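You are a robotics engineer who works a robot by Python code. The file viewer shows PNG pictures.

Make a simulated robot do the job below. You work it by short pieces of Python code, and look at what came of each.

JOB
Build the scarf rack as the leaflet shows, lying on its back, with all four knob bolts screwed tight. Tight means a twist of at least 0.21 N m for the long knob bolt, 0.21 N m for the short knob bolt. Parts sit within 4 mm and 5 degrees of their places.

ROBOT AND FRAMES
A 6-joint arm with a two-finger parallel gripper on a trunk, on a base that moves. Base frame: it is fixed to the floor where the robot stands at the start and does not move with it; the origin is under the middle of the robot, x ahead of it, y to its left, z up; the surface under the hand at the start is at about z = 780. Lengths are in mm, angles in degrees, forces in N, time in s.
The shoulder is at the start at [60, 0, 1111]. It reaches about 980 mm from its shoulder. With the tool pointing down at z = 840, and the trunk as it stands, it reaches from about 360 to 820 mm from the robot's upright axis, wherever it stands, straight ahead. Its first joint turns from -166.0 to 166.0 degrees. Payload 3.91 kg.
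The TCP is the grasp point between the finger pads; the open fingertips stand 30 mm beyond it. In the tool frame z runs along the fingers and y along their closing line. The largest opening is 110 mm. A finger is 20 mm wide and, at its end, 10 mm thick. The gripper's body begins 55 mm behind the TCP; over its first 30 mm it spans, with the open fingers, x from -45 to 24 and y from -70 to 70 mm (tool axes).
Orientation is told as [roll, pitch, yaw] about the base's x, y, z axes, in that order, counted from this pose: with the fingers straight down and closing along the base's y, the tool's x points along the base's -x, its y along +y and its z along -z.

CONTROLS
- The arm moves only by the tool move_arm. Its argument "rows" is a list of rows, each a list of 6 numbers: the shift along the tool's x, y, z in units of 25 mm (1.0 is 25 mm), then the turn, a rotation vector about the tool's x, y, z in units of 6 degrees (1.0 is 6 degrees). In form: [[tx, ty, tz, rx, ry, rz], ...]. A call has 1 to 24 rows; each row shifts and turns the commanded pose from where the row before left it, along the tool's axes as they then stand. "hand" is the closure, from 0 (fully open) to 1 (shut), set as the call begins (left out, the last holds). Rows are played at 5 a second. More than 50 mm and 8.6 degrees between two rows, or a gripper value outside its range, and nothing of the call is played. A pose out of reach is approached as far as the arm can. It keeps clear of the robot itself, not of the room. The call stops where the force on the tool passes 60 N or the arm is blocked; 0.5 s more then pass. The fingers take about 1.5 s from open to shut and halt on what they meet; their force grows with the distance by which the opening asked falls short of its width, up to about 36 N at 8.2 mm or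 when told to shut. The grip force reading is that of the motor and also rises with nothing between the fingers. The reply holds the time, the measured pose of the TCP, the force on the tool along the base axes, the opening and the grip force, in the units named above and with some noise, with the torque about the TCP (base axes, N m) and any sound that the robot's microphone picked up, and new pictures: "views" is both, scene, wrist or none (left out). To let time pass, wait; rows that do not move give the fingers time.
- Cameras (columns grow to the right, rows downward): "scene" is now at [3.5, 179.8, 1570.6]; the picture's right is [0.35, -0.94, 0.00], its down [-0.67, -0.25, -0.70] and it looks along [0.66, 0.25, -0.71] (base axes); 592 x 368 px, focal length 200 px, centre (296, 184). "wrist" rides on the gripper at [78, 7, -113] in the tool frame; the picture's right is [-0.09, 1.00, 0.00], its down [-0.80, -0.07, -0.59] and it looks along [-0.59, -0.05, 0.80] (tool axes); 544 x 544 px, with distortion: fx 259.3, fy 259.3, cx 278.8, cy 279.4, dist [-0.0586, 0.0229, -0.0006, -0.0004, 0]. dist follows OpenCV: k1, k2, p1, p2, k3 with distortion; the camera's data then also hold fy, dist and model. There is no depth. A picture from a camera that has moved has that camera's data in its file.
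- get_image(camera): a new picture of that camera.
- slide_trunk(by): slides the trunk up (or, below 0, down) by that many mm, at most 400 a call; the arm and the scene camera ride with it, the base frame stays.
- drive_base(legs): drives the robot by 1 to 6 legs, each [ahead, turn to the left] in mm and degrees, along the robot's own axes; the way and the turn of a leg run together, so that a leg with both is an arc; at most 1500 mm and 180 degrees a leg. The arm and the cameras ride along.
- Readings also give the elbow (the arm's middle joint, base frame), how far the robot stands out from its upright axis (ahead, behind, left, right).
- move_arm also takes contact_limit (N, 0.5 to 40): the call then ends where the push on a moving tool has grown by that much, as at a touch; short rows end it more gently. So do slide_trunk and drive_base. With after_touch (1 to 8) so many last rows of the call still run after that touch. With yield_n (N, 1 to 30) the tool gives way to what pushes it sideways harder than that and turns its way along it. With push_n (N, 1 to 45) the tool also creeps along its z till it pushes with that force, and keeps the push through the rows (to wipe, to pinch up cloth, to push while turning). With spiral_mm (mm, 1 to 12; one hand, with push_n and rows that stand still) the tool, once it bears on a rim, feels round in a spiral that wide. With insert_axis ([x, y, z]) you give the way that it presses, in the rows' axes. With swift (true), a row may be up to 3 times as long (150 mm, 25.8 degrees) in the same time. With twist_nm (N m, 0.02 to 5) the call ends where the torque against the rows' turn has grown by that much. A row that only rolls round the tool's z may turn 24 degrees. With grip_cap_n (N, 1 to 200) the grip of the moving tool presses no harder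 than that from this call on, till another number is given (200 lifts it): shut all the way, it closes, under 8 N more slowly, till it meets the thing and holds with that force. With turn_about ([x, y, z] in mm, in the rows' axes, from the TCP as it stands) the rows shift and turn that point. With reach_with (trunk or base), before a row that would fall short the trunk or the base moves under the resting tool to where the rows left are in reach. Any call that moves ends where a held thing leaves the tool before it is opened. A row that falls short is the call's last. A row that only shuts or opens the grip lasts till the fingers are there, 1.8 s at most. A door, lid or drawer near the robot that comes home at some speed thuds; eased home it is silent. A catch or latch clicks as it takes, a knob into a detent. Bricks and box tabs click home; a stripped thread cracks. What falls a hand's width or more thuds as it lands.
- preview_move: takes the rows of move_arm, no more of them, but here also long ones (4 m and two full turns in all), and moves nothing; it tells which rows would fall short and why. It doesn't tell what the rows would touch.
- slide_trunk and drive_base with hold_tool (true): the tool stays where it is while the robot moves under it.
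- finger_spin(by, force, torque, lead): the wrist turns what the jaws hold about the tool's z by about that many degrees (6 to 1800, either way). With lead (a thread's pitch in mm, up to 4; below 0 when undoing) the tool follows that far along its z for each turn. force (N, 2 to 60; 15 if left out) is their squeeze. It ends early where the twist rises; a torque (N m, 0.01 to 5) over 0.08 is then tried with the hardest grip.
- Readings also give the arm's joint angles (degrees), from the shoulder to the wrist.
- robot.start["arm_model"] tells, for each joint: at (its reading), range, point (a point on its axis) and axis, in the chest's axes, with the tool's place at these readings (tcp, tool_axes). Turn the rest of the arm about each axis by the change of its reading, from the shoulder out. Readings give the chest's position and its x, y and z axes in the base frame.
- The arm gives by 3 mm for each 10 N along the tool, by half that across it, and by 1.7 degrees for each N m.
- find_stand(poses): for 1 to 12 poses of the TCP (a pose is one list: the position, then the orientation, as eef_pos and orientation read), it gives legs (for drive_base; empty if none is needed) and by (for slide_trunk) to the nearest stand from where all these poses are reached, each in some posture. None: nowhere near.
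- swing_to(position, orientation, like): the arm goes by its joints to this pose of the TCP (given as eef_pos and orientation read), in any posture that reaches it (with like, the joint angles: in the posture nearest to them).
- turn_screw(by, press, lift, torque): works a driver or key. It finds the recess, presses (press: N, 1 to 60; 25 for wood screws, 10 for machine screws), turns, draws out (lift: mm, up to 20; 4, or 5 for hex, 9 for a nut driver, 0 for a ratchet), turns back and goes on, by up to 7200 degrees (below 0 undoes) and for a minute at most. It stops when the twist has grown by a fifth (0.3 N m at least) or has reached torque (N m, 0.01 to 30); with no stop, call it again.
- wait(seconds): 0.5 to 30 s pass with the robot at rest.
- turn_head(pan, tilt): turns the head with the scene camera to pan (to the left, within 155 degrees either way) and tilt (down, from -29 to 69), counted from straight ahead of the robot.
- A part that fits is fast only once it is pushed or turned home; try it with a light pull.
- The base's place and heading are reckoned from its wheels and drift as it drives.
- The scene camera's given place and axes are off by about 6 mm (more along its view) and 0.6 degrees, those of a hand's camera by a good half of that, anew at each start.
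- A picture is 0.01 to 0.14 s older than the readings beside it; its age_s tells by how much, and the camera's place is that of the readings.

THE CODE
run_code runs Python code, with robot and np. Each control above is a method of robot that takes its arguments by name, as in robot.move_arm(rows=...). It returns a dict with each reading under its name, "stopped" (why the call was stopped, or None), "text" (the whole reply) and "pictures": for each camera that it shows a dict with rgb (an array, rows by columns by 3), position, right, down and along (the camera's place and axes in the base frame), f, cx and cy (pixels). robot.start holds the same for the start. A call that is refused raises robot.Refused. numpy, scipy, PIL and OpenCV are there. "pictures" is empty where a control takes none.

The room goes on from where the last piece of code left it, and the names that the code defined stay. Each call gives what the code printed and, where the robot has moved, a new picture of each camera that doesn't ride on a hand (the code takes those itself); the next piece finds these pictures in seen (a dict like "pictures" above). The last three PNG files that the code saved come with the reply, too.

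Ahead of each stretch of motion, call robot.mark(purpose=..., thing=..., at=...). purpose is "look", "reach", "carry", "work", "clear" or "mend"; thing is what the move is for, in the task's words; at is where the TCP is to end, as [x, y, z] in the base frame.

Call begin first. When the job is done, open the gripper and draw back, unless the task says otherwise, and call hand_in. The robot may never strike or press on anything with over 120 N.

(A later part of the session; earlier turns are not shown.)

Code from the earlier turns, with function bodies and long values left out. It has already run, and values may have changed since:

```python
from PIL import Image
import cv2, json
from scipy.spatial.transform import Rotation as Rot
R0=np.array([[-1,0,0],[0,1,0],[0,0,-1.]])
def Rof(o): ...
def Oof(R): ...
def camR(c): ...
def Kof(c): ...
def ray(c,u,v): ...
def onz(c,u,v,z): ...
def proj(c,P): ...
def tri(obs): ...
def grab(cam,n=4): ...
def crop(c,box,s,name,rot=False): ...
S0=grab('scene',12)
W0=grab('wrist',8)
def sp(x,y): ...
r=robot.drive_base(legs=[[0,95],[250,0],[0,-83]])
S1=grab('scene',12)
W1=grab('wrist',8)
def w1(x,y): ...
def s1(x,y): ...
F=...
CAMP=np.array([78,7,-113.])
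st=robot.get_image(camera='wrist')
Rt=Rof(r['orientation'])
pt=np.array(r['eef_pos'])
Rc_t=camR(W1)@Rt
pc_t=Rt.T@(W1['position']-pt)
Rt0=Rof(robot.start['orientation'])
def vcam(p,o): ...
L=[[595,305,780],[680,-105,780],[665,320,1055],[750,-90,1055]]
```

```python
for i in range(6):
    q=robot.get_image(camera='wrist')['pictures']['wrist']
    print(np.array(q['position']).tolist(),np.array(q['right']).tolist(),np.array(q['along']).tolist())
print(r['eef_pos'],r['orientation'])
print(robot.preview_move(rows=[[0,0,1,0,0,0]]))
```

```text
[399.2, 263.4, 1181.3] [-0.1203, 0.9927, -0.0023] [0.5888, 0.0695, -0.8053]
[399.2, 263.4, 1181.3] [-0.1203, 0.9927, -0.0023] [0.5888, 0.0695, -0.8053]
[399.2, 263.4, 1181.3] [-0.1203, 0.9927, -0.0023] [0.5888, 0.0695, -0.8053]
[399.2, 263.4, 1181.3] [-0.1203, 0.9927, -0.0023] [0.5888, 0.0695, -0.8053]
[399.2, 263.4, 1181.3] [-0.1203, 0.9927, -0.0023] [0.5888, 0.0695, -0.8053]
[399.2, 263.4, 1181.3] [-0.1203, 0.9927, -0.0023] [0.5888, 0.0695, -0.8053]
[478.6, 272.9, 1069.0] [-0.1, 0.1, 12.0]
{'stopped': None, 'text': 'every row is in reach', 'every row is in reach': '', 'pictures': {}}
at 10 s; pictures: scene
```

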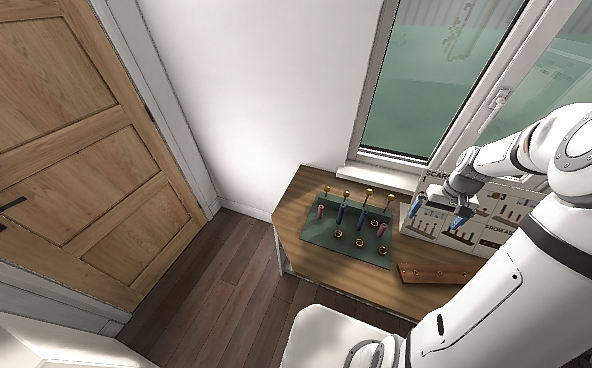

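```python
for i in range(5):
    x=robot.wait(seconds=0.5)
    q=robot.get_image(camera='wrist')['pictures']['wrist']
    print(x['eef_pos'],x['orientation'],x['contact_force'],x['grip_width'],np.array(q['position']).tolist(),np.array(q['right']).tolist(),np.array(q['along']).tolist(),x['chest position'],x['joint angles'])
```

```text
[478.2, 272.5, 1069.3] [-0.1, 0.1, 12.0] [-0.1, -0.4, -0.1] 109.8 [398.7, 262.9, 1181.5] [-0.1199, 0.9927, -0.0021] [0.5892, 0.0694, -0.805] [-21.5, 266.4, 1111.1] [12.7, 14.4, 0.0, 116.7, -0.1, 49.0, -12.7]
[478.2, 272.6, 1069.2] [-0.1, 0.1, 12.0] [0.0, 0.1, -1.0] 109.8 [398.7, 263.0, 1181.5] [-0.12, 0.9927, -0.0022] [0.5892, 0.0695, -0.805] [-21.5, 266.4, 1111.1] [12.7, 14.4, 0.0, 116.7, -0.1, 49.0, -12.7]
[478.2, 272.6, 1069.2] [-0.1, 0.1, 12.0] [-0.5, 0.8, 0.5] 109.8 [398.7, 263.0, 1181.4] [-0.12, 0.9927, -0.0022] [0.5892, 0.0694, -0.805] [-21.5, 266.4, 1111.1] [12.7, 14.4, 0.0, 116.7, -0.1, 49.0, -12.7]
[478.2, 272.6, 1069.2] [-0.1, 0.1, 12.0] [0.0, -0.5, -0.2] 109.8 [398.7, 263.0, 1181.5] [-0.12, 0.9927, -0.0022] [0.5892, 0.0694, -0.805] [-21.5, 266.4, 1111.1] [12.7, 14.4, 0.0, 116.7, -0.1, 49.0, -12.7]
[478.2, 272.6, 1069.2] [-0.1, 0.1, 12.0] [0.0, -0.8, 0.1] 109.8 [398.7, 263.0, 1181.5] [-0.12, 0.9927, -0.0022] [0.5892, 0.0694, -0.805] [-21.5, 266.4, 1111.1] [12.7, 14.4, 0.0, 116.7, -0.1, 49.0, -12.7]
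at 13 s; pictures: scene
```

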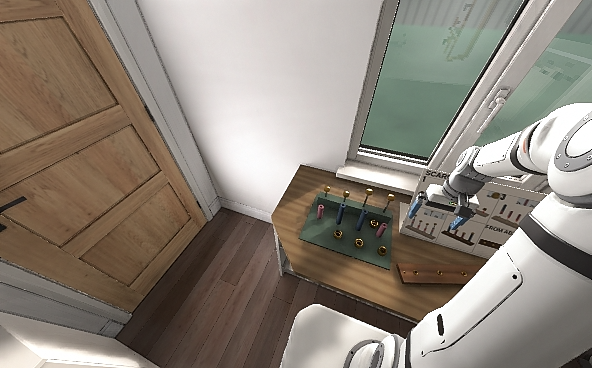

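```python
from scipy.interpolate import CubicSpline, PchipInterpolator
from scipy.spatial.transform import Slerp
last=x
LOG=[]
def cur(): return np.array(last['eef_pos']),Rof(last['orientation'])
def poses_to_rows(p,R,poses):
    rows=[]
    for q,Q in poses:
        rows.append(list(R.T@(q-p)/25)+list(np.degrees(Rot.from_matrix(R.T@Q).as_rotvec())/6)); p,R=q,Q
    return [[float(v) for v in r] for r in rows]
def mkpath(p0,R0_,wps,step=36,rstep=7.0,round_mm=35,nmin=2):
    P=[p0]+[np.array(w[0],float) for w in wps]
    Rs=[R0_]+[(Rof(w[1]) if np.ndim(w[1])==1 else w[1]) for w in wps]
    seg=[max(np.linalg.norm(P[i+1]-P[i])/step,np.degrees(Rot.from_matrix(Rs[i].T@Rs[i+1]).magnitude())/rstep,1e-3) for i in range(len(wps))]
    T=np.concatenate([[0],np.cumsum(seg)])
    sl=Slerp(T,Rot.from_matrix(Rs)); P=np.array(P)
    n=max(nmin,int(np.ceil(T[-1]+1.0)))
    u=np.arange(1,n+1)/n; a=min(0.5,1.0/n*1.2)
    def ease(u):
        v=1/(1-a)
        return np.where(u<a,v*u*u/(2*a),np.where(u>1-a,1-v*(1-u)**2/(2*a),v*(u-a/2)))
    ts=np.clip(ease(u),0,1)*T[-1]; out=[]
    for t in ts:
        h=min(round_mm/step,t,T[-1]-t)
        tt=np.linspace(t-h,t+h,9)
        q=np.array([np.interp(tt,T,P[:,k]).mean() for k in range(3)])
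        out.append((q,sl(min(t,T[-1])).as_matrix()))
    return out
def show(r):
    print('t',r['clock'],'pos',r['eef_pos'],'ori',r['orientation'],'F',r['contact_force'],'T',r['wrist_torque'],'w',r['grip_width'],'gf',r['gripper_force'],'stop',r['stopped'],'J',r['joint angles'])
    known=('clock','eef_pos','orientation','contact_force','wrist_torque','grip_width','gripper_force','joint angles','elbow','trunk travel','robot x','stands out','chest','head pan')
    ex=[l for l in r['text'].split('\n') if not l.startswith(known)]
    if ex: print('   ',ex)
def go(wps,width=None,step=36,rstep=7.0,round_mm=35,hold=0,start=None,**kw):
    global last
    p,R=cur() if start is None else start
    poses=mkpath(p,R,wps,step,rstep,round_mm)
    rows=poses_to_rows(p,R,poses)+[[0]*6]*hold
    assert len(rows)<=24,len(rows)
    pv=robot.preview_move(rows=rows)
    if 'every row is in reach' not in pv['text']: print(pv['text']); raise RuntimeError('reach')
    if width is not None: kw['hand']=float(np.clip(1-width/110,0,1))
    last=robot.move_arm(rows=rows,**kw); show(last)
    print('   err',np.array(last['eef_pos'])-poses[-1][0])
    return last
V={}
def snap(name):
    c=grab('wrist',4); c['eef']=np.array(last['eef_pos']); c['ori']=np.array(last['orientation']); c['w']=last['grip_width']; c['J']=last['joint angles']; V[name]=c
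    R=Rof(c['ori']); print(name,'cam in tool',R.T@(c['position']-c['eef']))
    return c
snap('v1')
robot.mark(purpose='reach',thing='rosette',at=[456,345,817])
go([([456,345,935],[0,0,12])],width=62)
c=snap('v2'); crop(c,(0,0,544,330),3,'a.png',True)
```

```text
v1 cam in tool [  79.95    6.94 -112.17]
t 14.5 pos [454.5, 345.6, 935.0] ori [-0.1, 0.1, 12.0] F [-0.2, 0.6, 0.2] T [0.01, -0.03, -0.01] w 62.3 gf 0.1 stop None J [2.7, 27.0, 0.0, 125.1, -0.3, 28.0, -2.5]
    ["joints allow a turn about the tool's z of: [170.0, -170.0]"]
   err [-1.5  0.6  0. ]
v2 cam in tool [  79.22    8.01 -113.58]
at 14 s; pictures: scene, a.png
```

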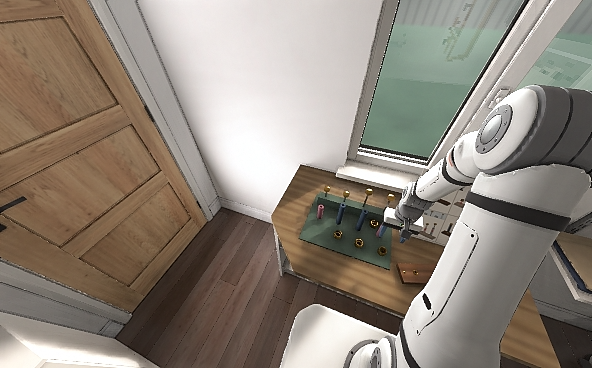

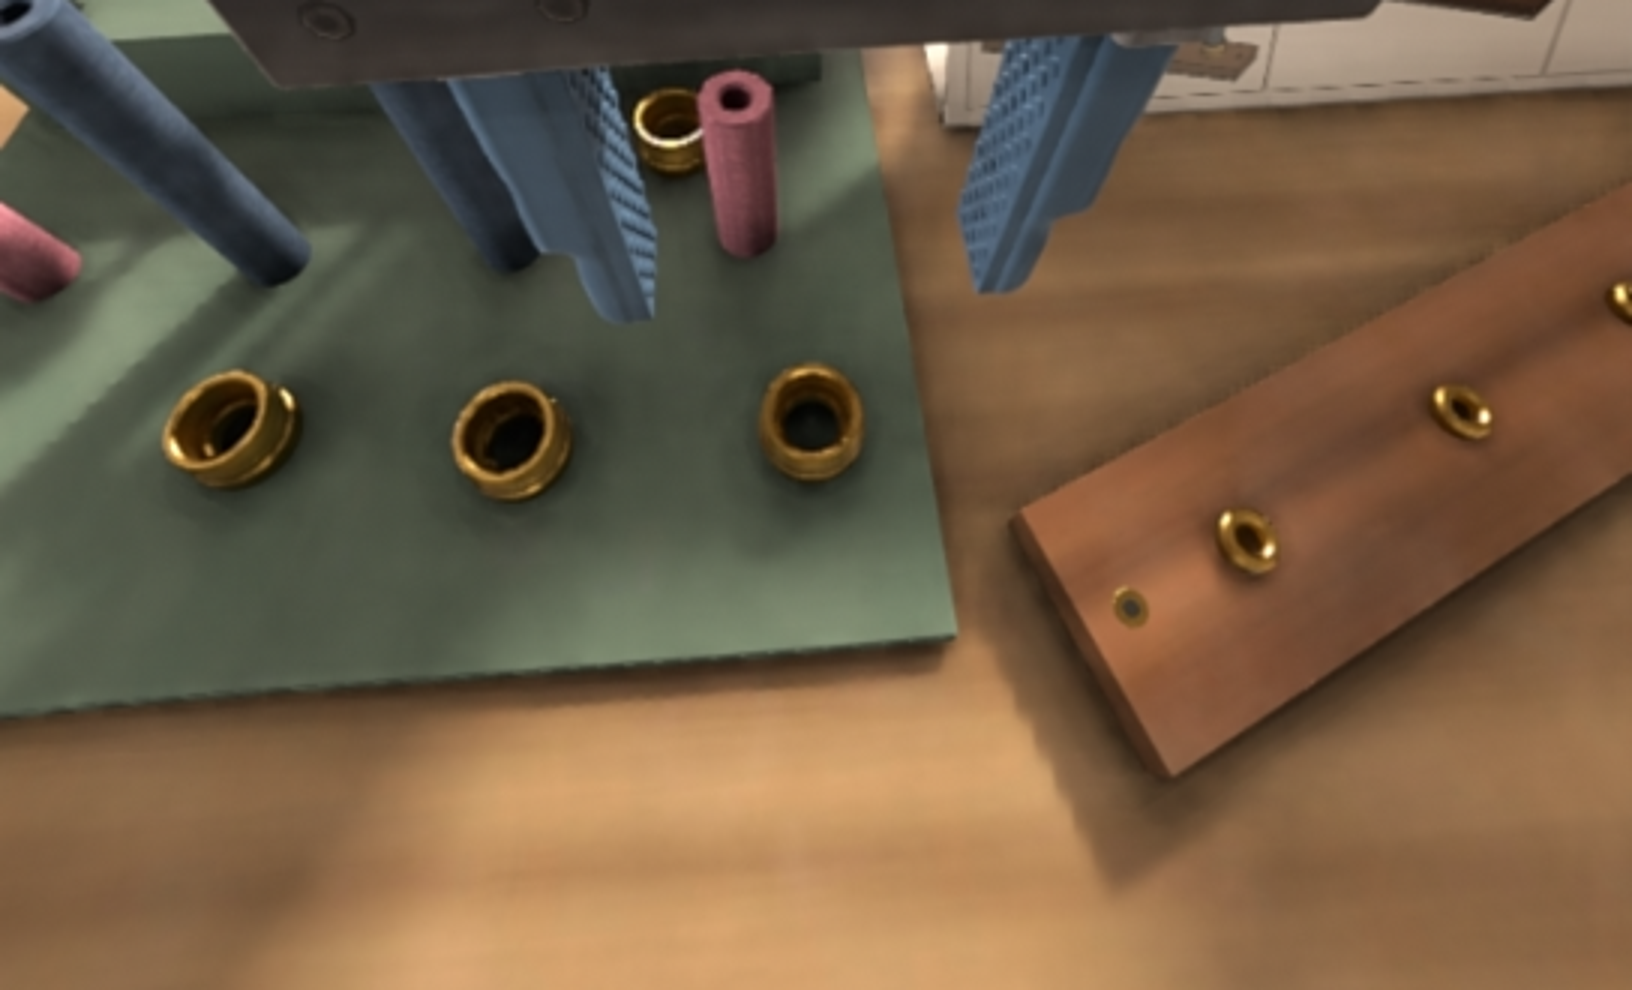

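```python
print(V['v2']['position']-V['v1']['position'])
def rect(c,P,half=22,res=0.1):
    n=int(2*half/res); g=(np.arange(n)-(n-1)/2)*res
    X=P[0]-g[:,None]+0*g[None,:]; Y=P[1]-g[None,:]+0*g[:,None]   # up=+x, left=+y
    uv=proj(c,np.stack([X.ravel(),Y.ravel(),np.full(X.size,P[2])],1)).astype(np.float32).reshape(n,n,2)
    return cv2.remap(c['rgb'],uv[...,0],uv[...,1],cv2.INTER_CUBIC)
def tile(c,P,half=22,res=0.11,radii=(),label='',gain=1.0):
    im=rect(c,P,half,res); im=(255*(im/255.)**(1/gain)).astype(np.uint8); n=im.shape[0]; m=(n-1)/2
    for r_ in radii:
        for a in np.arange(0,360,10):
            cv2.circle(im,(int(round(m+r_/res*np.cos(np.radians(a)))),int(round(m+r_/res*np.sin(np.radians(a))))),1,(0,255,255),-1)
    for k in np.arange(-20,21,5):
        if abs(k)<half:
            j=int(round(m+k/res)); cv2.line(im,(j,int(m)-3),(j,int(m)+3),(255,255,255),1); cv2.line(im,(int(m)-3,j),(int(m)+3,j),(255,255,255),1)
    cv2.putText(im,label,(4,16),cv2.FONT_HERSHEY_SIMPLEX,0.5,(255,255,255),1)
    return im
def sheet(tiles,name,cols=4):
    h=max(t.shape[0] for t in tiles); w=max(t.shape[1] for t in tiles); rows=-(-len(tiles)//cols)
    o=np.zeros((rows*h,cols*w,3),np.uint8)
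    for i,t in enumerate(tiles): o[i//cols*h:i//cols*h+t.shape[0],i%cols*w:i%cols*w+t.shape[1]]=t
    Image.fromarray(o).save(name)
def w3(x,y): return (543.5-x/3,329.5-y/3)
G=dict(b1=((621,853),(1249,538)),b2=((738,789),(1464,408)),h1=((562,885),(1130,607)),r1=((149,791),(215,422)),r2=((283,798),(504,430)),r3=((425,788),(812,410)),r4=((376,627),(670,117)),p2=((388,645),(735,96)),m2=((487,897),(956,636)),bc=((568,962),(1173,777)),bd=((520,838),(1020,515)),lf=((520,624),(946,126)))
for n,(a,b) in G.items(): print(n,*tri([(V['v1'],*w1(*a)),(V['v2'],*w3(*b))]))
```

```text
[ -23.2   74.2 -132.8]
b1 [431.23 207.76 800.53] [array([0.1, 0.3]), array([-0.2, -0.4])]
b2 [476.9  131.2  804.59] [array([0.2, 0.4]), array([-0.4, -0.5])]
h1 [410.04 243.13 794.42] [array([0.1, 0.4]), array([-0.2, -0.5])]
r1 [424.14 518.29 814.37] [array([ 1.5, -0.4]), array([-2.1,  0.4])]
r2 [434.34 432.13 806.76] [array([1.2, 0.7]), array([-1.7, -1. ])]
r3 [453.54 339.78 803.06] [array([0.4, 0.6]), array([-0.6, -0.8])]
r4 [564.41 407.93 802.76] [array([1.2, 0.7]), array([-1.5, -0.9])]
p2 [524.52 371.3  868.01] [array([1.1, 0.7]), array([-1.5, -1. ])]
m2 [398.53 289.96 776.47] [array([0.1, 0.7]), array([-0.3, -1. ])]
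bc [371.93 236.13 792.52] [array([-0. , -0.1]), array([0. , 0.1])]
bd [432.98 272.66 789.59] [array([0.1, 0.3]), array([-0.2, -0.3])]
lf [592.67 294.37 779.07] [array([0.4, 0.5]), array([-0.6, -0.6])]
at 14 s; pictures: none, as the robot has not moved
```

```python
Rc_t=camR(W0)@R0
u_,_,vt=np.linalg.svd(Rc_t); Rc_t=u_@vt
print(np.round(Rc_t,4).tolist())
def toolcam(c,off=CAMP,Rc=None):
    d=dict(c); d['right'],d['down'],d['along']=(Rc_t if Rc is None else Rc); d['position']=np.array(off,float); return d
def zoom(c,uv,h=22,s=12,marks=(),gain=1.0):
    u0,v0=int(round(uv[0]))-h,int(round(uv[1]))-h
    im=np.array(Image.fromarray(c['rgb']).crop((u0,v0,u0+2*h,v0+2*h)).resize((2*h*s,2*h*s),Image.BICUBIC))
    im=(255*(im/255.)**(1/gain)).astype(np.uint8)
    for k in range(2*h):
        if (u0+k)%10==0: cv2.line(im,(int((k+.5)*s),0),(int((k+.5)*s),8),(255,255,0),1); cv2.putText(im,str(u0+k),(int((k+.5)*s)-14,22),0,0.45,(255,255,0),1)
        if (v0+k)%10==0: cv2.line(im,(0,int((k+.5)*s)),(8,int((k+.5)*s)),(255,255,0),1); cv2.putText(im,str(v0+k),(10,int((k+.5)*s)+5),0,0.45,(255,255,0),1)
    for m in marks: cv2.circle(im,(int((m[0]-u0+.5)*s),int((m[1]-v0+.5)*s)),2,(255,0,0),-1)
    return im
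T=[]
for nm in ('v1','v2'):
    c=V[nm]; tc=toolcam(c)
    for sg in (-1,1):
        y=sg*c['w']/2
        m=proj(tc,[[10,y,30],[-10,y,30],[10,y+sg*10,30],[10,y,20],[-10,y,20],[10,y,10],[-10,y,10]]); print(nm,sg,m[:2].tolist())
        T.append(zoom(c,m[:2].mean(0),h=30,s=11,marks=m))
sheet(T,'a.png',2)
```

```text
[[-0.088, 0.9961, 0.0005], [-0.8005, -0.0704, -0.5952], [-0.5929, -0.0527, 0.8036]]
v1 -1 [[188.51411714201365, 236.6373362404705], [197.26872570502832, 263.7612557977897]]
v1 1 [[369.21179482310515, 222.08474915383502], [365.65209090020915, 251.1403355944883]]
v2 -1 [[226.2984474436671, 233.38587561934386], [232.58425378401463, 261.03967604521756]]
v2 1 [[329.26654268029733, 225.0863206166539], [328.4920514436063, 253.84882563722203]]
at 14 s; pictures: a.png
```

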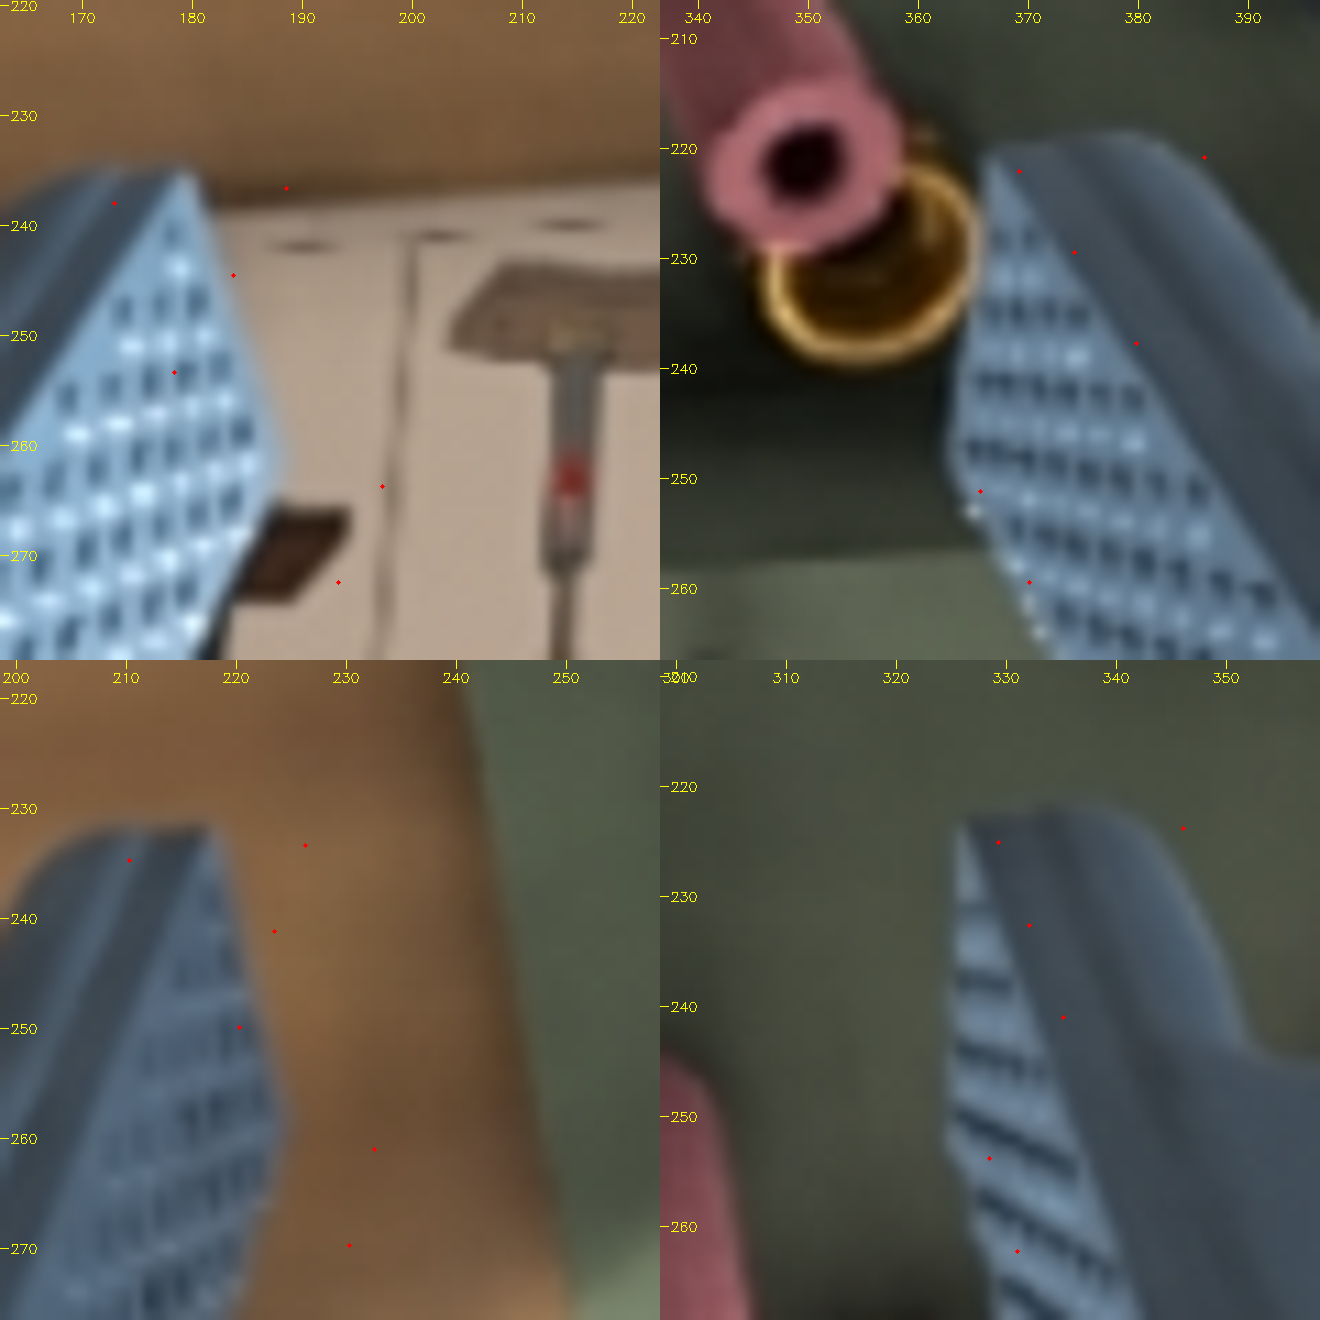

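```python
from scipy.optimize import least_squares
FO=[(109.8,-1,10,179.7,234.6),(109.8,-1,-10,188.6,262.0),(109.8,1,10,366.2,220.0),(109.8,1,-10,362.5,249.5),
    (62.3,-1,10,218.0,231.4),(62.3,-1,-10,225.0,259.3),(62.3,1,10,325.8,222.6),(62.3,1,-10,324.5,252.0)]
def fres(z):
    Rc=Rot.from_rotvec(np.radians(z[3:6])).as_matrix()@Rc_t
    tc=toolcam(W1,CAMP+z[:3],Rc)
    e=[(proj(tc,[xx,sg*(w+z[6])/2,30])[0]-[u,v])/0.4 for w,sg,xx,u,v in FO]
    return np.concatenate([np.ravel(e),z[:3]/3,z[3:6]/0.35,[z[6]/3]])
so=least_squares(fres,np.zeros(7)); print(so.x,so.fun[:16]*.4)
CAL=so.x[:6].copy()
def toolpose(c,wcam=0.5):
    Rk=camR(c).T@Rc_t; u_,_,vt=np.linalg.svd(Rk); Rk=u_@vt
    pk=c['position']-Rk@CAMP
    return wcam*pk+(1-wcam)*c['eef'],Rk
def cal(c,p=None,R=None,z=None):
    z=CAL if z is None else z
    p_,R_=toolpose(c)
    p=p_ if p is None else p; R=R_ if R is None else R
    d=dict(c); M=Rot.from_rotvec(np.radians(z[3:6])).as_matrix()@Rc_t@R.T
    d['right'],d['down'],d['along']=M; d['position']=p+R@(CAMP+z[:3]); return d
for n in V: print(n,toolpose(V[n],1)[0],Oof(toolpose(V[n],1)[1]),V[n]['eef'],V[n]['ori'])
c1,c2=cal(V['v1']),cal(V['v2'])
for n,(a,b) in G.items(): print(n,*tri([(c1,*w1(*a)),(c2,*w3(*b))]))
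P=onz(c2,*w3(812,410),800); print(P)
Pb=onz(c2,*w3(1249,538),800); print(Pb)
sheet([tile(c,Q,24,0.08,rr,gain=1.4) for Q,rr in ((P,(15.5,12)),(Pb,(9,4))) for c in (c1,c2)],'a.png',2)
```

```text
[-2.16  2.7   1.63  0.1  -0.29  0.12  1.81] [-0.07 -0.14  0.39  0.12 -0.12 -0.15  0.04 -0.04 -0.05 -0.17 -0.23  0.12 -0.26  0.19  0.37  0.12]
v1 [ 476.21  272.06 1068.31] [-0.09  0.15 11.94] [ 478.2  272.6 1069.2] [-0.1  0.1 12. ]
v2 [452.85 346.15 935.39] [-0.07  0.23 11.86] [454.5 345.6 935. ] [-0.1  0.1 12. ]
b1 [434.33 212.46 800.  ] [array([0. , 0.1]), array([-0.1, -0.2])]
b2 [480.39 135.97 803.1 ] [array([0.1, 0.2]), array([-0.2, -0.3])]
h1 [413.03 247.72 794.57] [array([0. , 0.2]), array([-0.1, -0.3])]
r1 [426.56 525.48 809.44] [array([ 1. , -0.3]), array([-1.5,  0.3])]
r2 [436.35 435.73 807.17] [array([0.8, 0.5]), array([-1.2, -0.7])]
r3 [455.71 343.89 803.93] [array([0.2, 0.4]), array([-0.3, -0.5])]
r4 [566.75 412.76 801.84] [array([0.9, 0.5]), array([-1.2, -0.7])]
p2 [526.85 375.73 867.04] [array([0.7, 0.5]), array([-1. , -0.7])]
m2 [401.35 294.3  777.83] [array([0.1, 0.6]), array([-0.3, -0.8])]
bc [375.19 240.63 792.73] [array([-0. , -0.1]), array([0.1, 0.2])]
bd [435.67 277.21 790.09] [array([0. , 0.1]), array([-0. , -0.1])]
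lf [595.26 299.46 778.29] [array([0.3, 0.3]), array([-0.3, -0.3])]
[457.41 344.34 800.  ]
[434.48 212.51 800.  ]
at 14 s; pictures: a.png
```

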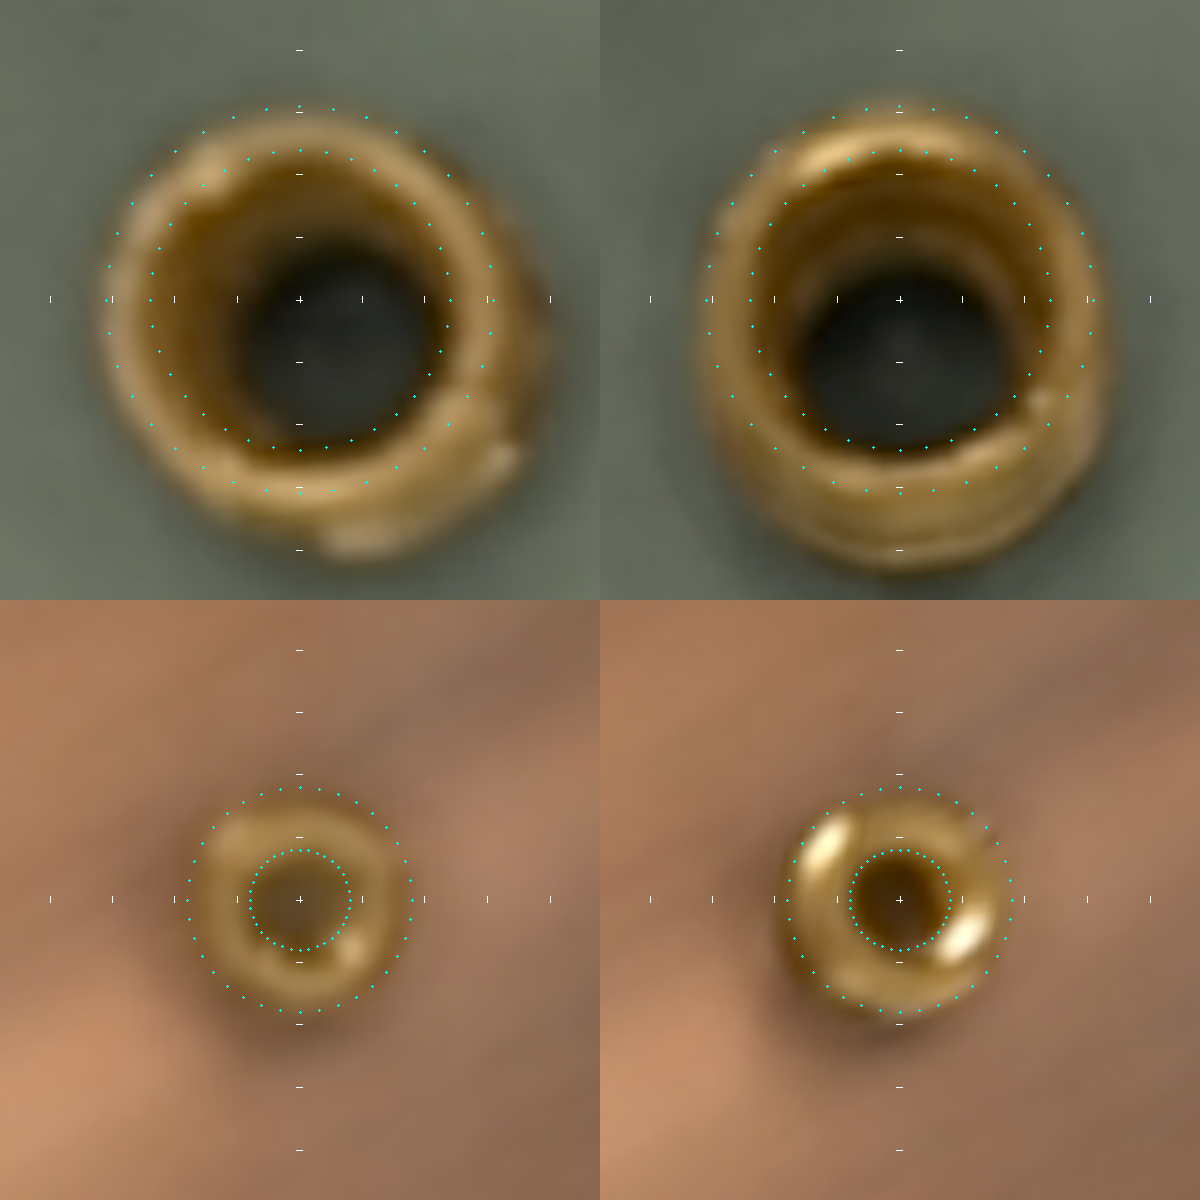

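```python
def cur():
    c=robot.get_image(camera='wrist')['pictures']['wrist']; c=dict(c); c['eef']=np.array(last['eef_pos'])
    return toolpose(c)
def go(wps,width=None,step=36,rstep=7.0,round_mm=35,hold=0,start=None,**kw):
    global last
    p,R=cur() if start is None else start
    poses=mkpath(p,R,wps,step,rstep,round_mm)
    rows=poses_to_rows(p,R,poses)+[[0]*6]*hold
    assert len(rows)<=24,len(rows)
    pv=robot.preview_move(rows=rows)
    if 'every row is in reach' not in pv['text']: print(pv['text']); raise RuntimeError('reach')
    if width is not None: kw['hand']=float(np.clip(1-width/110,0,1))
    last=robot.move_arm(rows=rows,**kw); show(last)
    q,Q=cur(); print('   at',q,Oof(Q),'err',q-poses[-1][0]); LOG.append((p,poses[-1][0],q,np.array(last['eef_pos'])))
    return last
go([([456.8,344.6,848],[0,0,12])],width=52,step=30)
c=snap('v3'); c3=cal(c)
crop(c,(0,0,544,330),3,'b.png',True)
P=np.array([456.8,344.6,800])
sheet([tile(cc,Q,24,0.08,rr,gain=1.4) for Q,rr in ((P,(16,12.5)),(Pb,(9,4))) for cc in (c2,c3)],'a.png',2)
```

```text
t 15.7 pos [458.4, 344.8, 847.7] ori [0.0, -0.3, 11.9] F [0.2, 0.2, 0.4] T [0.02, 0.0, 0.0] w 52.2 gf 0.0 stop None J [3.0, 39.4, 0.0, 124.1, 0.2, 16.2, -3.3]
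    ["joints allow a turn about the tool's z of: [170.0, -170.0]"]
   at [457.38 344.31 847.27] [ 0.12 -0.33 11.93] err [ 0.58 -0.29 -0.73]
v3 cam in tool [  80.27    6.21 -112.12]
at 16 s; pictures: scene, b.png, a.png
```

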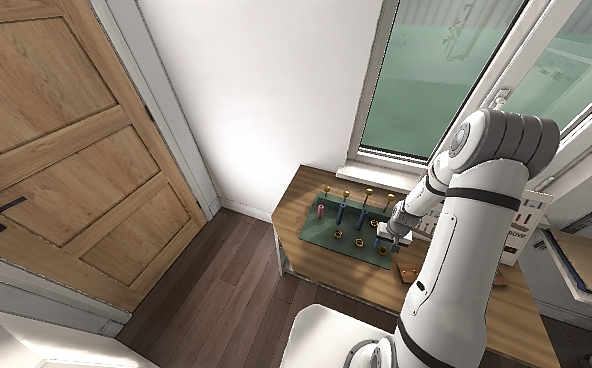

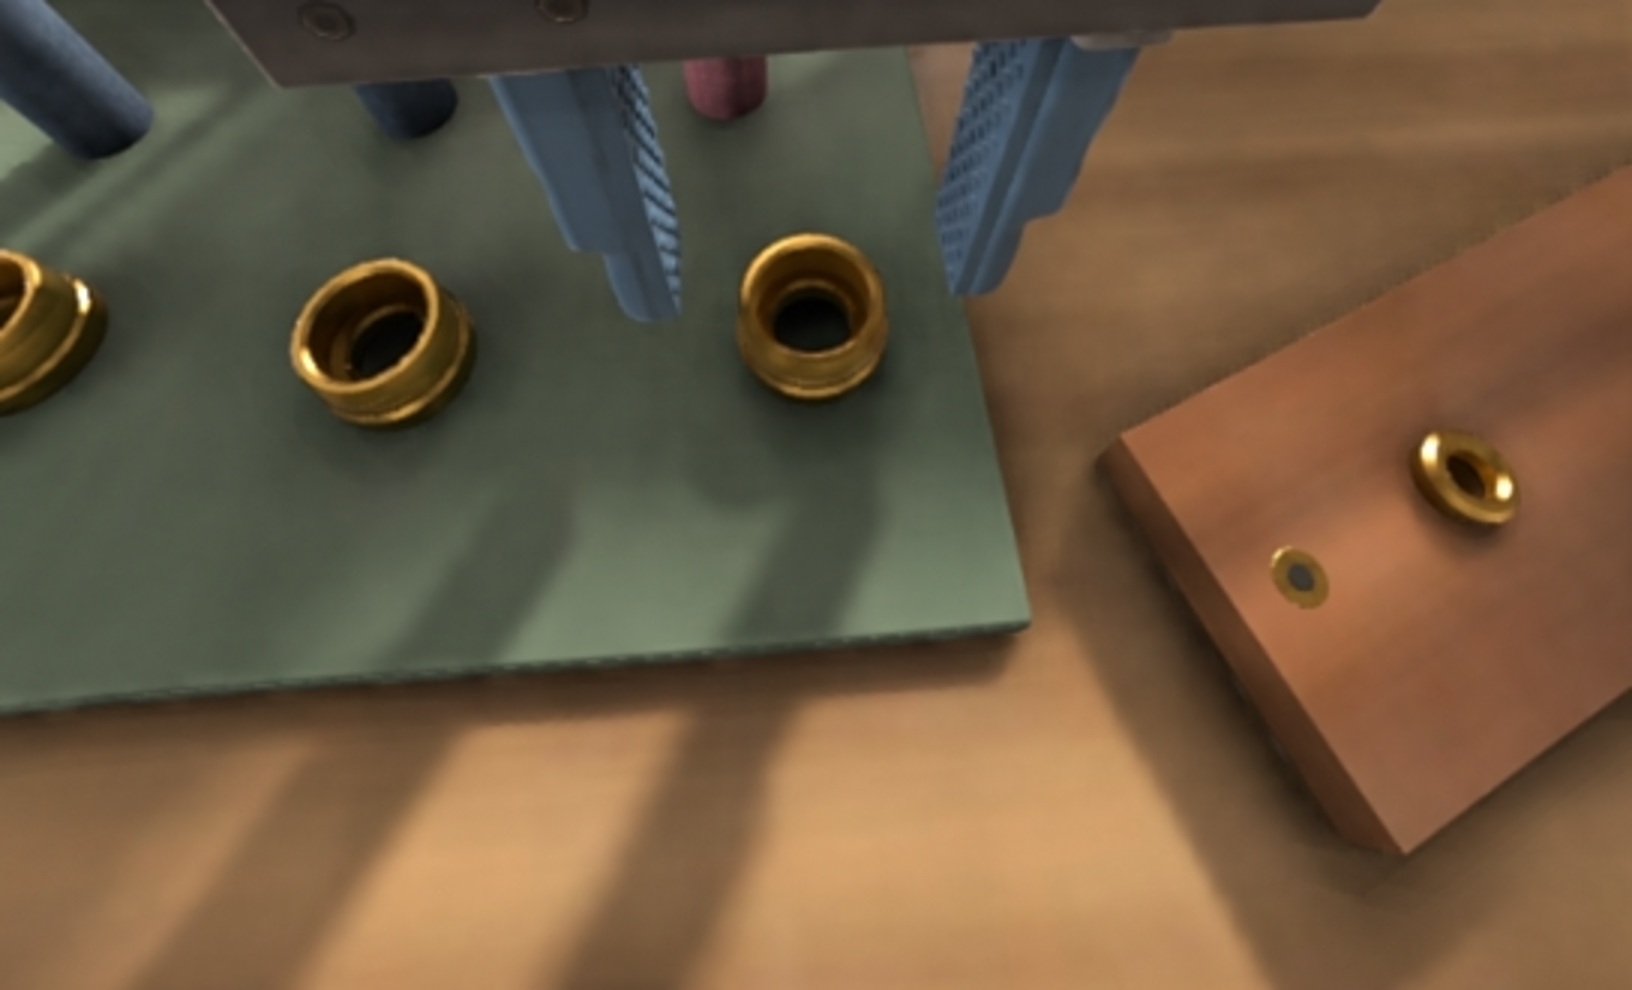

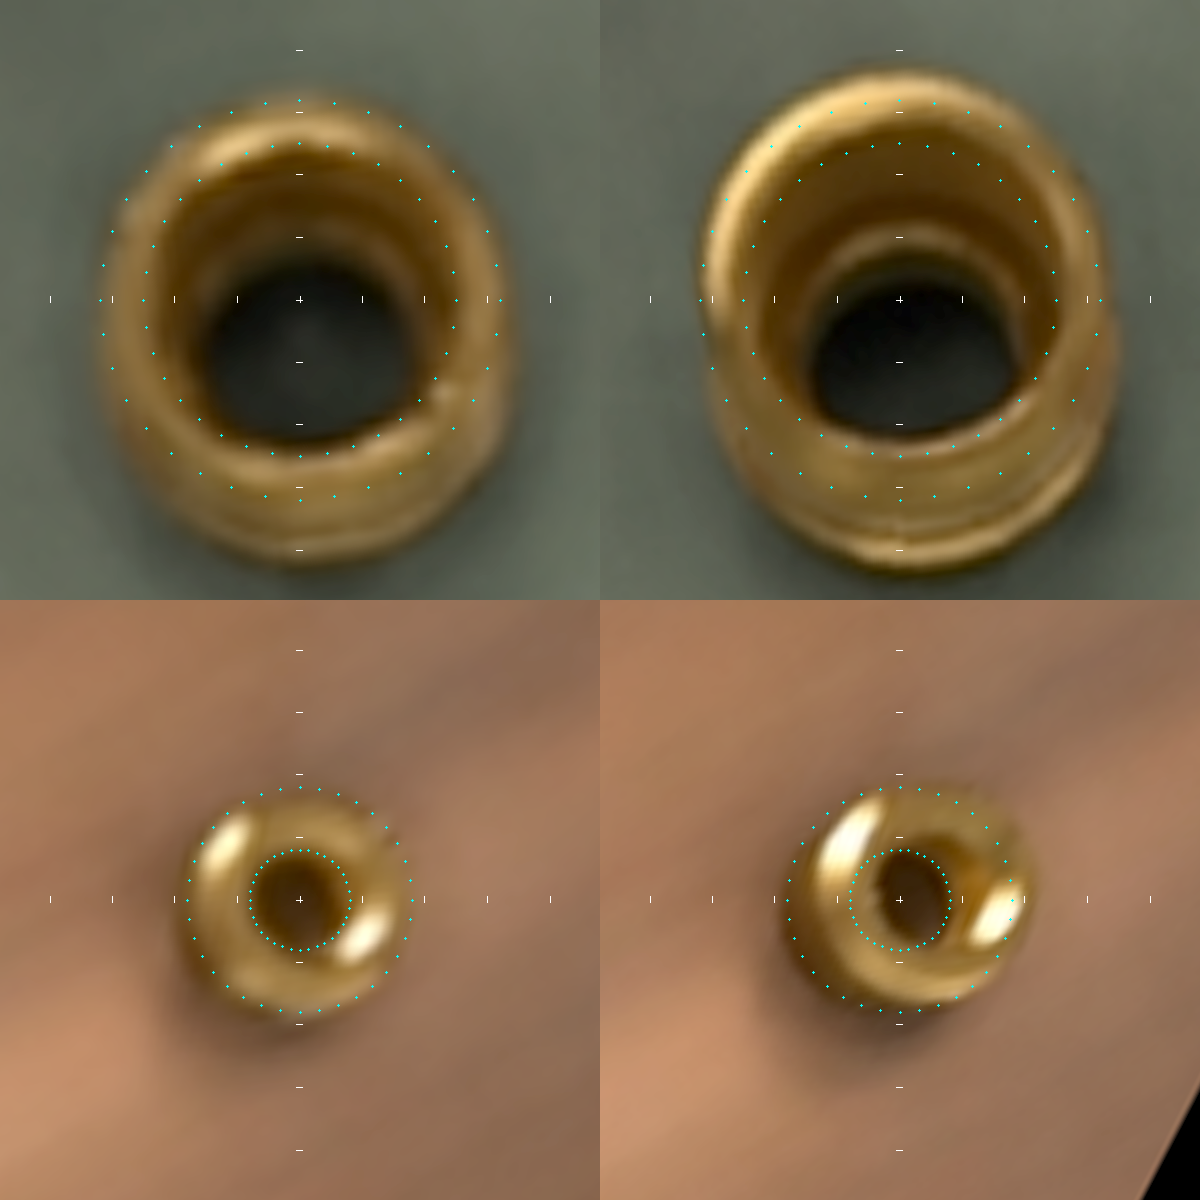

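```python
from scipy.ndimage import map_coordinates, gaussian_filter
def chan(c,kind):
    f=c['rgb'].astype(float)+8
    if kind=='rg': return np.log(f[...,0]/f[...,1])*100
    if kind=='gb': return np.log(f[...,1]/f[...,2])*100
    if kind=='R-G': return f[...,0]-f[...,1]
    if kind=='R': return f[...,0]
    if kind=='G': return f[...,1]
    if kind=='B': return f[...,2]
    if kind=='L': return f.mean(2)
    if kind=='B-G': return f[...,2]-f[...,1]
    if kind=='B-R': return f[...,2]-f[...,0]
    if kind=='G-B': return f[...,1]-f[...,2]
    if kind=='R-B': return f[...,0]-f[...,2]
def edges(I,uv,nrm,sign,rng=2.5):
    s=np.arange(-rng-.5,rng+.51,.125); out=[]
    for p,n in zip(uv,nrm):
        if not(3<p[0]<540 and 3<p[1]<540): out.append((np.nan,np.nan,0)); continue
        v=map_coordinates(I,[p[1]+s*n[1],p[0]+s*n[0]],order=3,mode='nearest',prefilter=False)
        g=(v[8:]-v[:-8]); g=np.abs(g) if sign==0 else g*sign; ss=s[4:-4]; k=int(np.argmax(g))
        if k in(0,len(g)-1): out.append((np.nan,np.nan,0)); continue
        d=0.5*(g[k-1]-g[k+1])/(g[k-1]-2*g[k]+g[k+1]-1e-9)*.125
        out.append((*(p+(ss[k]+d)*n),g[k]))
    return np.array(out)
def circ(P,r,ang): return np.stack([P[0]+r*np.cos(ang),P[1]+r*np.sin(ang),np.full(len(ang),P[2])],1)
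def fitcirc(c,P,r,kind,sign,arc=None,fixr=False,rng=2.5,it=3,verbose=False):
    # arc: (a0,a1) in degrees counted from the direction away from the camera
    I=chan(c,kind); P=np.array(P,float)
    for i in range(it):
        a0=np.arctan2(P[1]-c['position'][1],P[0]-c['position'][0])
        if arc is None: ang=np.radians(np.arange(0,360,6.))
        else: ang=a0+np.radians(np.concatenate([np.arange(a,b+.1,5.) for a,b in (arc if np.ndim(arc)==2 else [arc])]))
        uv=proj(c,circ(P,r,ang)); t=proj(c,circ(P,r,ang+.01))-uv; n=np.stack([t[:,1],-t[:,0]],1); n/=np.linalg.norm(n,axis=1)[:,None]
        n*=np.sign(((proj(c,circ(P,r+.1,ang))-uv)*n).sum(1))[:,None]
        e=edges(I,uv,n,sign,rng if i==0 else min(rng,1.6)); ok=np.isfinite(e[:,0])&(e[:,2]>0.25*np.median(e[:,2]))
        Q=np.array([onz(c,u,v,P[2])[:2] for u,v in e[ok,:2]])
        f=lambda z:np.linalg.norm(Q-z[:2],axis=1)-(r if fixr else z[2])
        so=least_squares(f,[P[0],P[1],r],loss='soft_l1',f_scale=0.2); P[:2]=so.x[:2]; r=r if fixr else so.x[2]
    return P,r,np.std(so.fun),ok.mean()
cs={n:cal(V[n]) for n in ('v1','v2','v3')}
OB={}
for n,c in cs.items():
    for nm,P0,r0,kind,sg,arc in (('r3',[457.5,344.4,803],16,'R-G',-1,(-85,85)),('r2',[438,436,803],16,'R-G',-1,(-85,85)),('h1',[413,247.7,795],2.3,'R-B',1,None),('h1o',[413,247.7,795],5,'gb',-1,None)):
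        P,rr,sd,ok=fitcirc(c,P0,r0,kind,sg,arc,rng=4 if nm[0]=='r' else 2,fixr=False); print(n,nm,P,round(rr,2),round(sd,2),round(ok,2))
        OB.setdefault(nm,{})[n]=proj(c,P)[0]
for nm,o in OB.items(): print(nm,*tri([(cs[n],*uv) for n,uv in o.items()]))
for nm,b in dict(bc=(1406,854),bd=(1119,436),m2=(1030,626),b1=(1468,474)).items():
    print(nm,*tri([(cs['v1'],*w1(*G[nm][0])),(cs['v2'],*w3(*G[nm][1])),(cs['v3'],*w3(*b))]))
```

```text
v1 r3 [455.61 343.4  803.  ] 15.94 0.11 1.0
v1 r2 [437.46 437.15 803.  ] 15.81 0.07 1.0
v1 h1 [413.1  247.81 795.  ] 2.4 0.09 1.0
v1 h1o [412.6  247.45 795.  ] 4.7 0.3 1.0
v2 r3 [455.62 344.16 803.  ] 15.8 0.15 1.0
v2 r2 [437.65 438.67 803.  ] 15.8 0.05 1.0
v2 h1 [413.02 247.57 795.  ] 2.25 0.08 1.0
v2 h1o [412.83 247.55 795.  ] 4.75 0.19 1.0
v3 r3 [457.26 344.19 803.  ] 15.76 0.1 1.0
v3 r2 [438.3  439.75 803.  ] 15.84 0.09 1.0
v3 h1 [413.59 246.   795.  ] 2.36 0.06 1.0
v3 h1o [413.34 246.09 795.  ] 4.92 0.17 1.0
r3 [455.47 343.74 805.1 ] [array([0.5, 0.2]), array([-0.5,  0.5]), array([-0.4, -1.1])]
r2 [436.76 436.37 807.25] [array([ 0.9, -0.1]), array([-0.7,  0.1]), array([-0.9, -0.1])]
h1 [412.86 248.12 798.01] [array([ 0.1, -0.1]), array([-0.6,  0.3]), array([ 0.7, -0.1])]
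h1o [412.63 247.81 797.36] [array([0.2, 0.1]), array([-0.7,  0.1]), array([ 0.6, -0.4])]
bc [375.29 241.12 796.1 ] [array([ 0.2, -0.2]), array([-1. ,  0.2]), array([1.4, 0.4])]
bd [435.51 277.7  794.99] [array([0.5, 0.4]), array([-0.8,  0.9]), array([-0., -2.])]
m2 [401.36 294.27 780.06] [array([0.2, 0.6]), array([-0.7, -0.6]), array([ 0.5, -0.4])]
b1 [434.09 213.   802.25] [array([0.2, 0.1]), array([-0.7,  0.1]), array([ 0.6, -0.4])]
at 16 s; pictures: none, as the robot has not moved
```

```python
def grip(cap=18,**kw):
    global last
    last=robot.move_arm(rows=[[0]*6],hand=1.0,grip_cap_n=cap,**kw); show(last); return last
def opento(w):
    global last
    last=robot.move_arm(rows=[[0]*6],hand=float(1-w/110)); show(last); return last
go([([456.3,344.0,821.5],[0,0,12])],step=14)
grip(18)
c=snap('v4'); c4=cal(c); print(cur()[0])
crop(c,(170,130,390,310),6,'b.png',True)
for z in (803,805,807): print(fitcirc(c4,[456.3,344,z],15.8,'R-G',-1,(-50,50),fixr=True,rng=4))
```

```text
t 16.8 pos [457.4, 343.2, 823.9] ori [-0.1, 0.1, 11.9] F [0.4, 1.0, 0.2] T [0.04, 0.03, -0.02] w 52.2 gf 0.1 stop None J [3.1, 43.0, 0.0, 123.3, -0.6, 13.8, -2.6]
    ["joints allow a turn about the tool's z of: [170.0, -170.0]"]
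   at [456.3  343.69 823.01] [-0.17  0.22 11.93] err [ 0.   -0.31  1.51]
t 18.1 pos [456.4, 343.0, 823.0] ori [-0.2, 0.2, 11.9] F [-0.2, 0.0, 1.3] T [-0.01, 0.0, -0.01] w 33.0 gf 16.7 stop None J [3.1, 43.0, 0.0, 123.2, -0.7, 14.0, -2.5]
    ['mean force: [0.02, 0.01, 0.3]', "joints allow a turn about the tool's z of: [170.0, -170.0]"]
v4 cam in tool [  77.45    7.37 -111.96]
[456.66 343.25 822.5 ]
(array([456.4 , 341.67, 803.  ]), 15.8, np.float64(0.4519516497034108), np.float64(1.0))
(array([454.95, 341.63, 805.  ]), 15.8, np.float64(0.4504448730966078), np.float64(1.0))
(array([455.11, 343.47, 807.  ]), 15.8, np.float64(0.16439314072383257), np.float64(1.0))
at 18 s; pictures: scene, b.png
```

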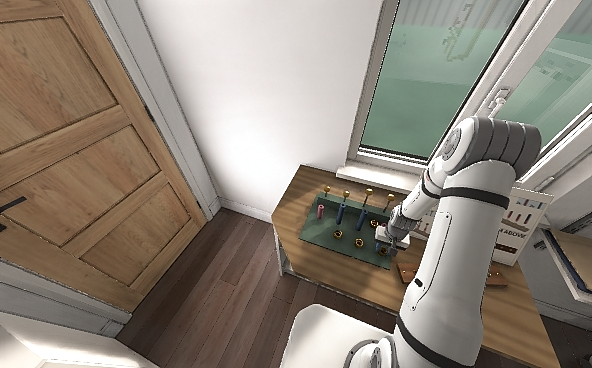

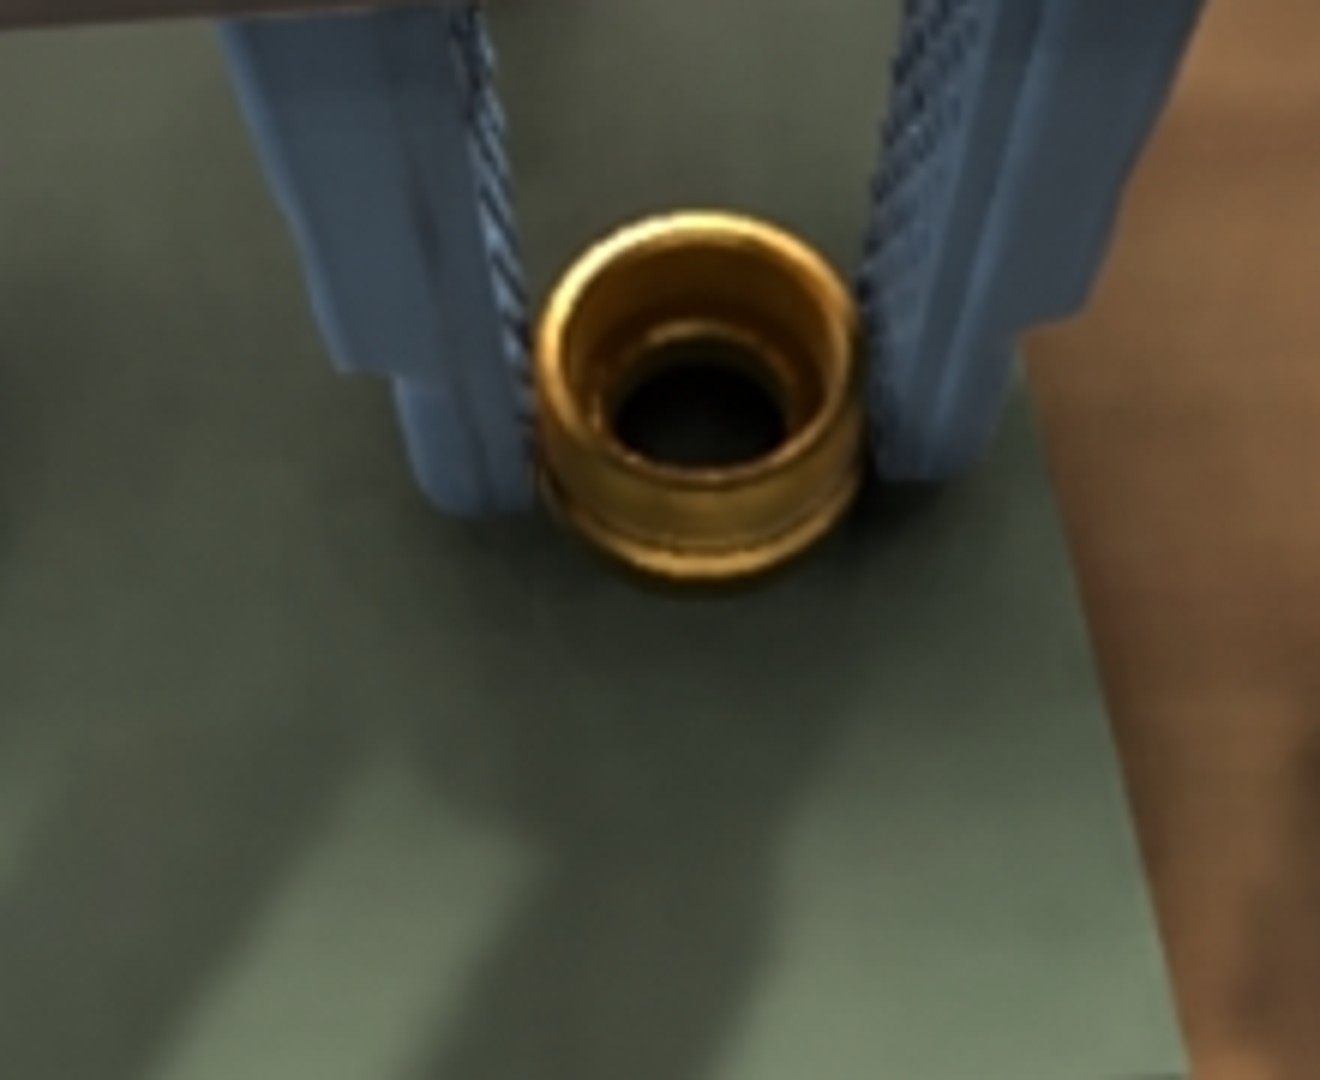

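```python
for n,uv in dict(b3=(839,731),b4=(930,679),b2=(738,789),b1=(621,853)).items(): print(n,onz(cs['v1'],*w1(*uv),802))
B4=onz(cs['v1'],*w1(930,679),802)
robot.mark(purpose='carry',thing='rosette',at=[float(B4[0]),float(B4[1]),838])
go([([456.5,343.3,872],[0,0,12]),([B4[0],B4[1],902],[0,0,12])],step=38)
c=snap('v5'); c5=cal(c)
crop(c,(0,0,544,330),3,'b.png',True)
```

```text
b3 [527.12  58.76 802.  ]
b4 [574.72 -20.43 802.  ]
b2 [480.33 135.47 802.  ]
b1 [434.01 212.68 802.  ]
t 21.1 pos [576.6, -19.2, 901.4] ori [0.2, 0.0, 12.0] F [0.1, 0.0, -0.7] T [0.01, 0.0, 0.0] w 33.0 gf 16.8 stop None J [40.8, 49.6, 0.0, 85.6, 0.0, 44.9, -40.9]
    ["joints allow a turn about the tool's z of: [210.0, -130.0]"]
   at [575.59 -19.46 900.84] [ 0.17  0.15 12.03] err [ 0.88  0.98 -1.16]
v5 cam in tool [  79.79    6.92 -112.08]
at 21 s; pictures: scene, b.png
```

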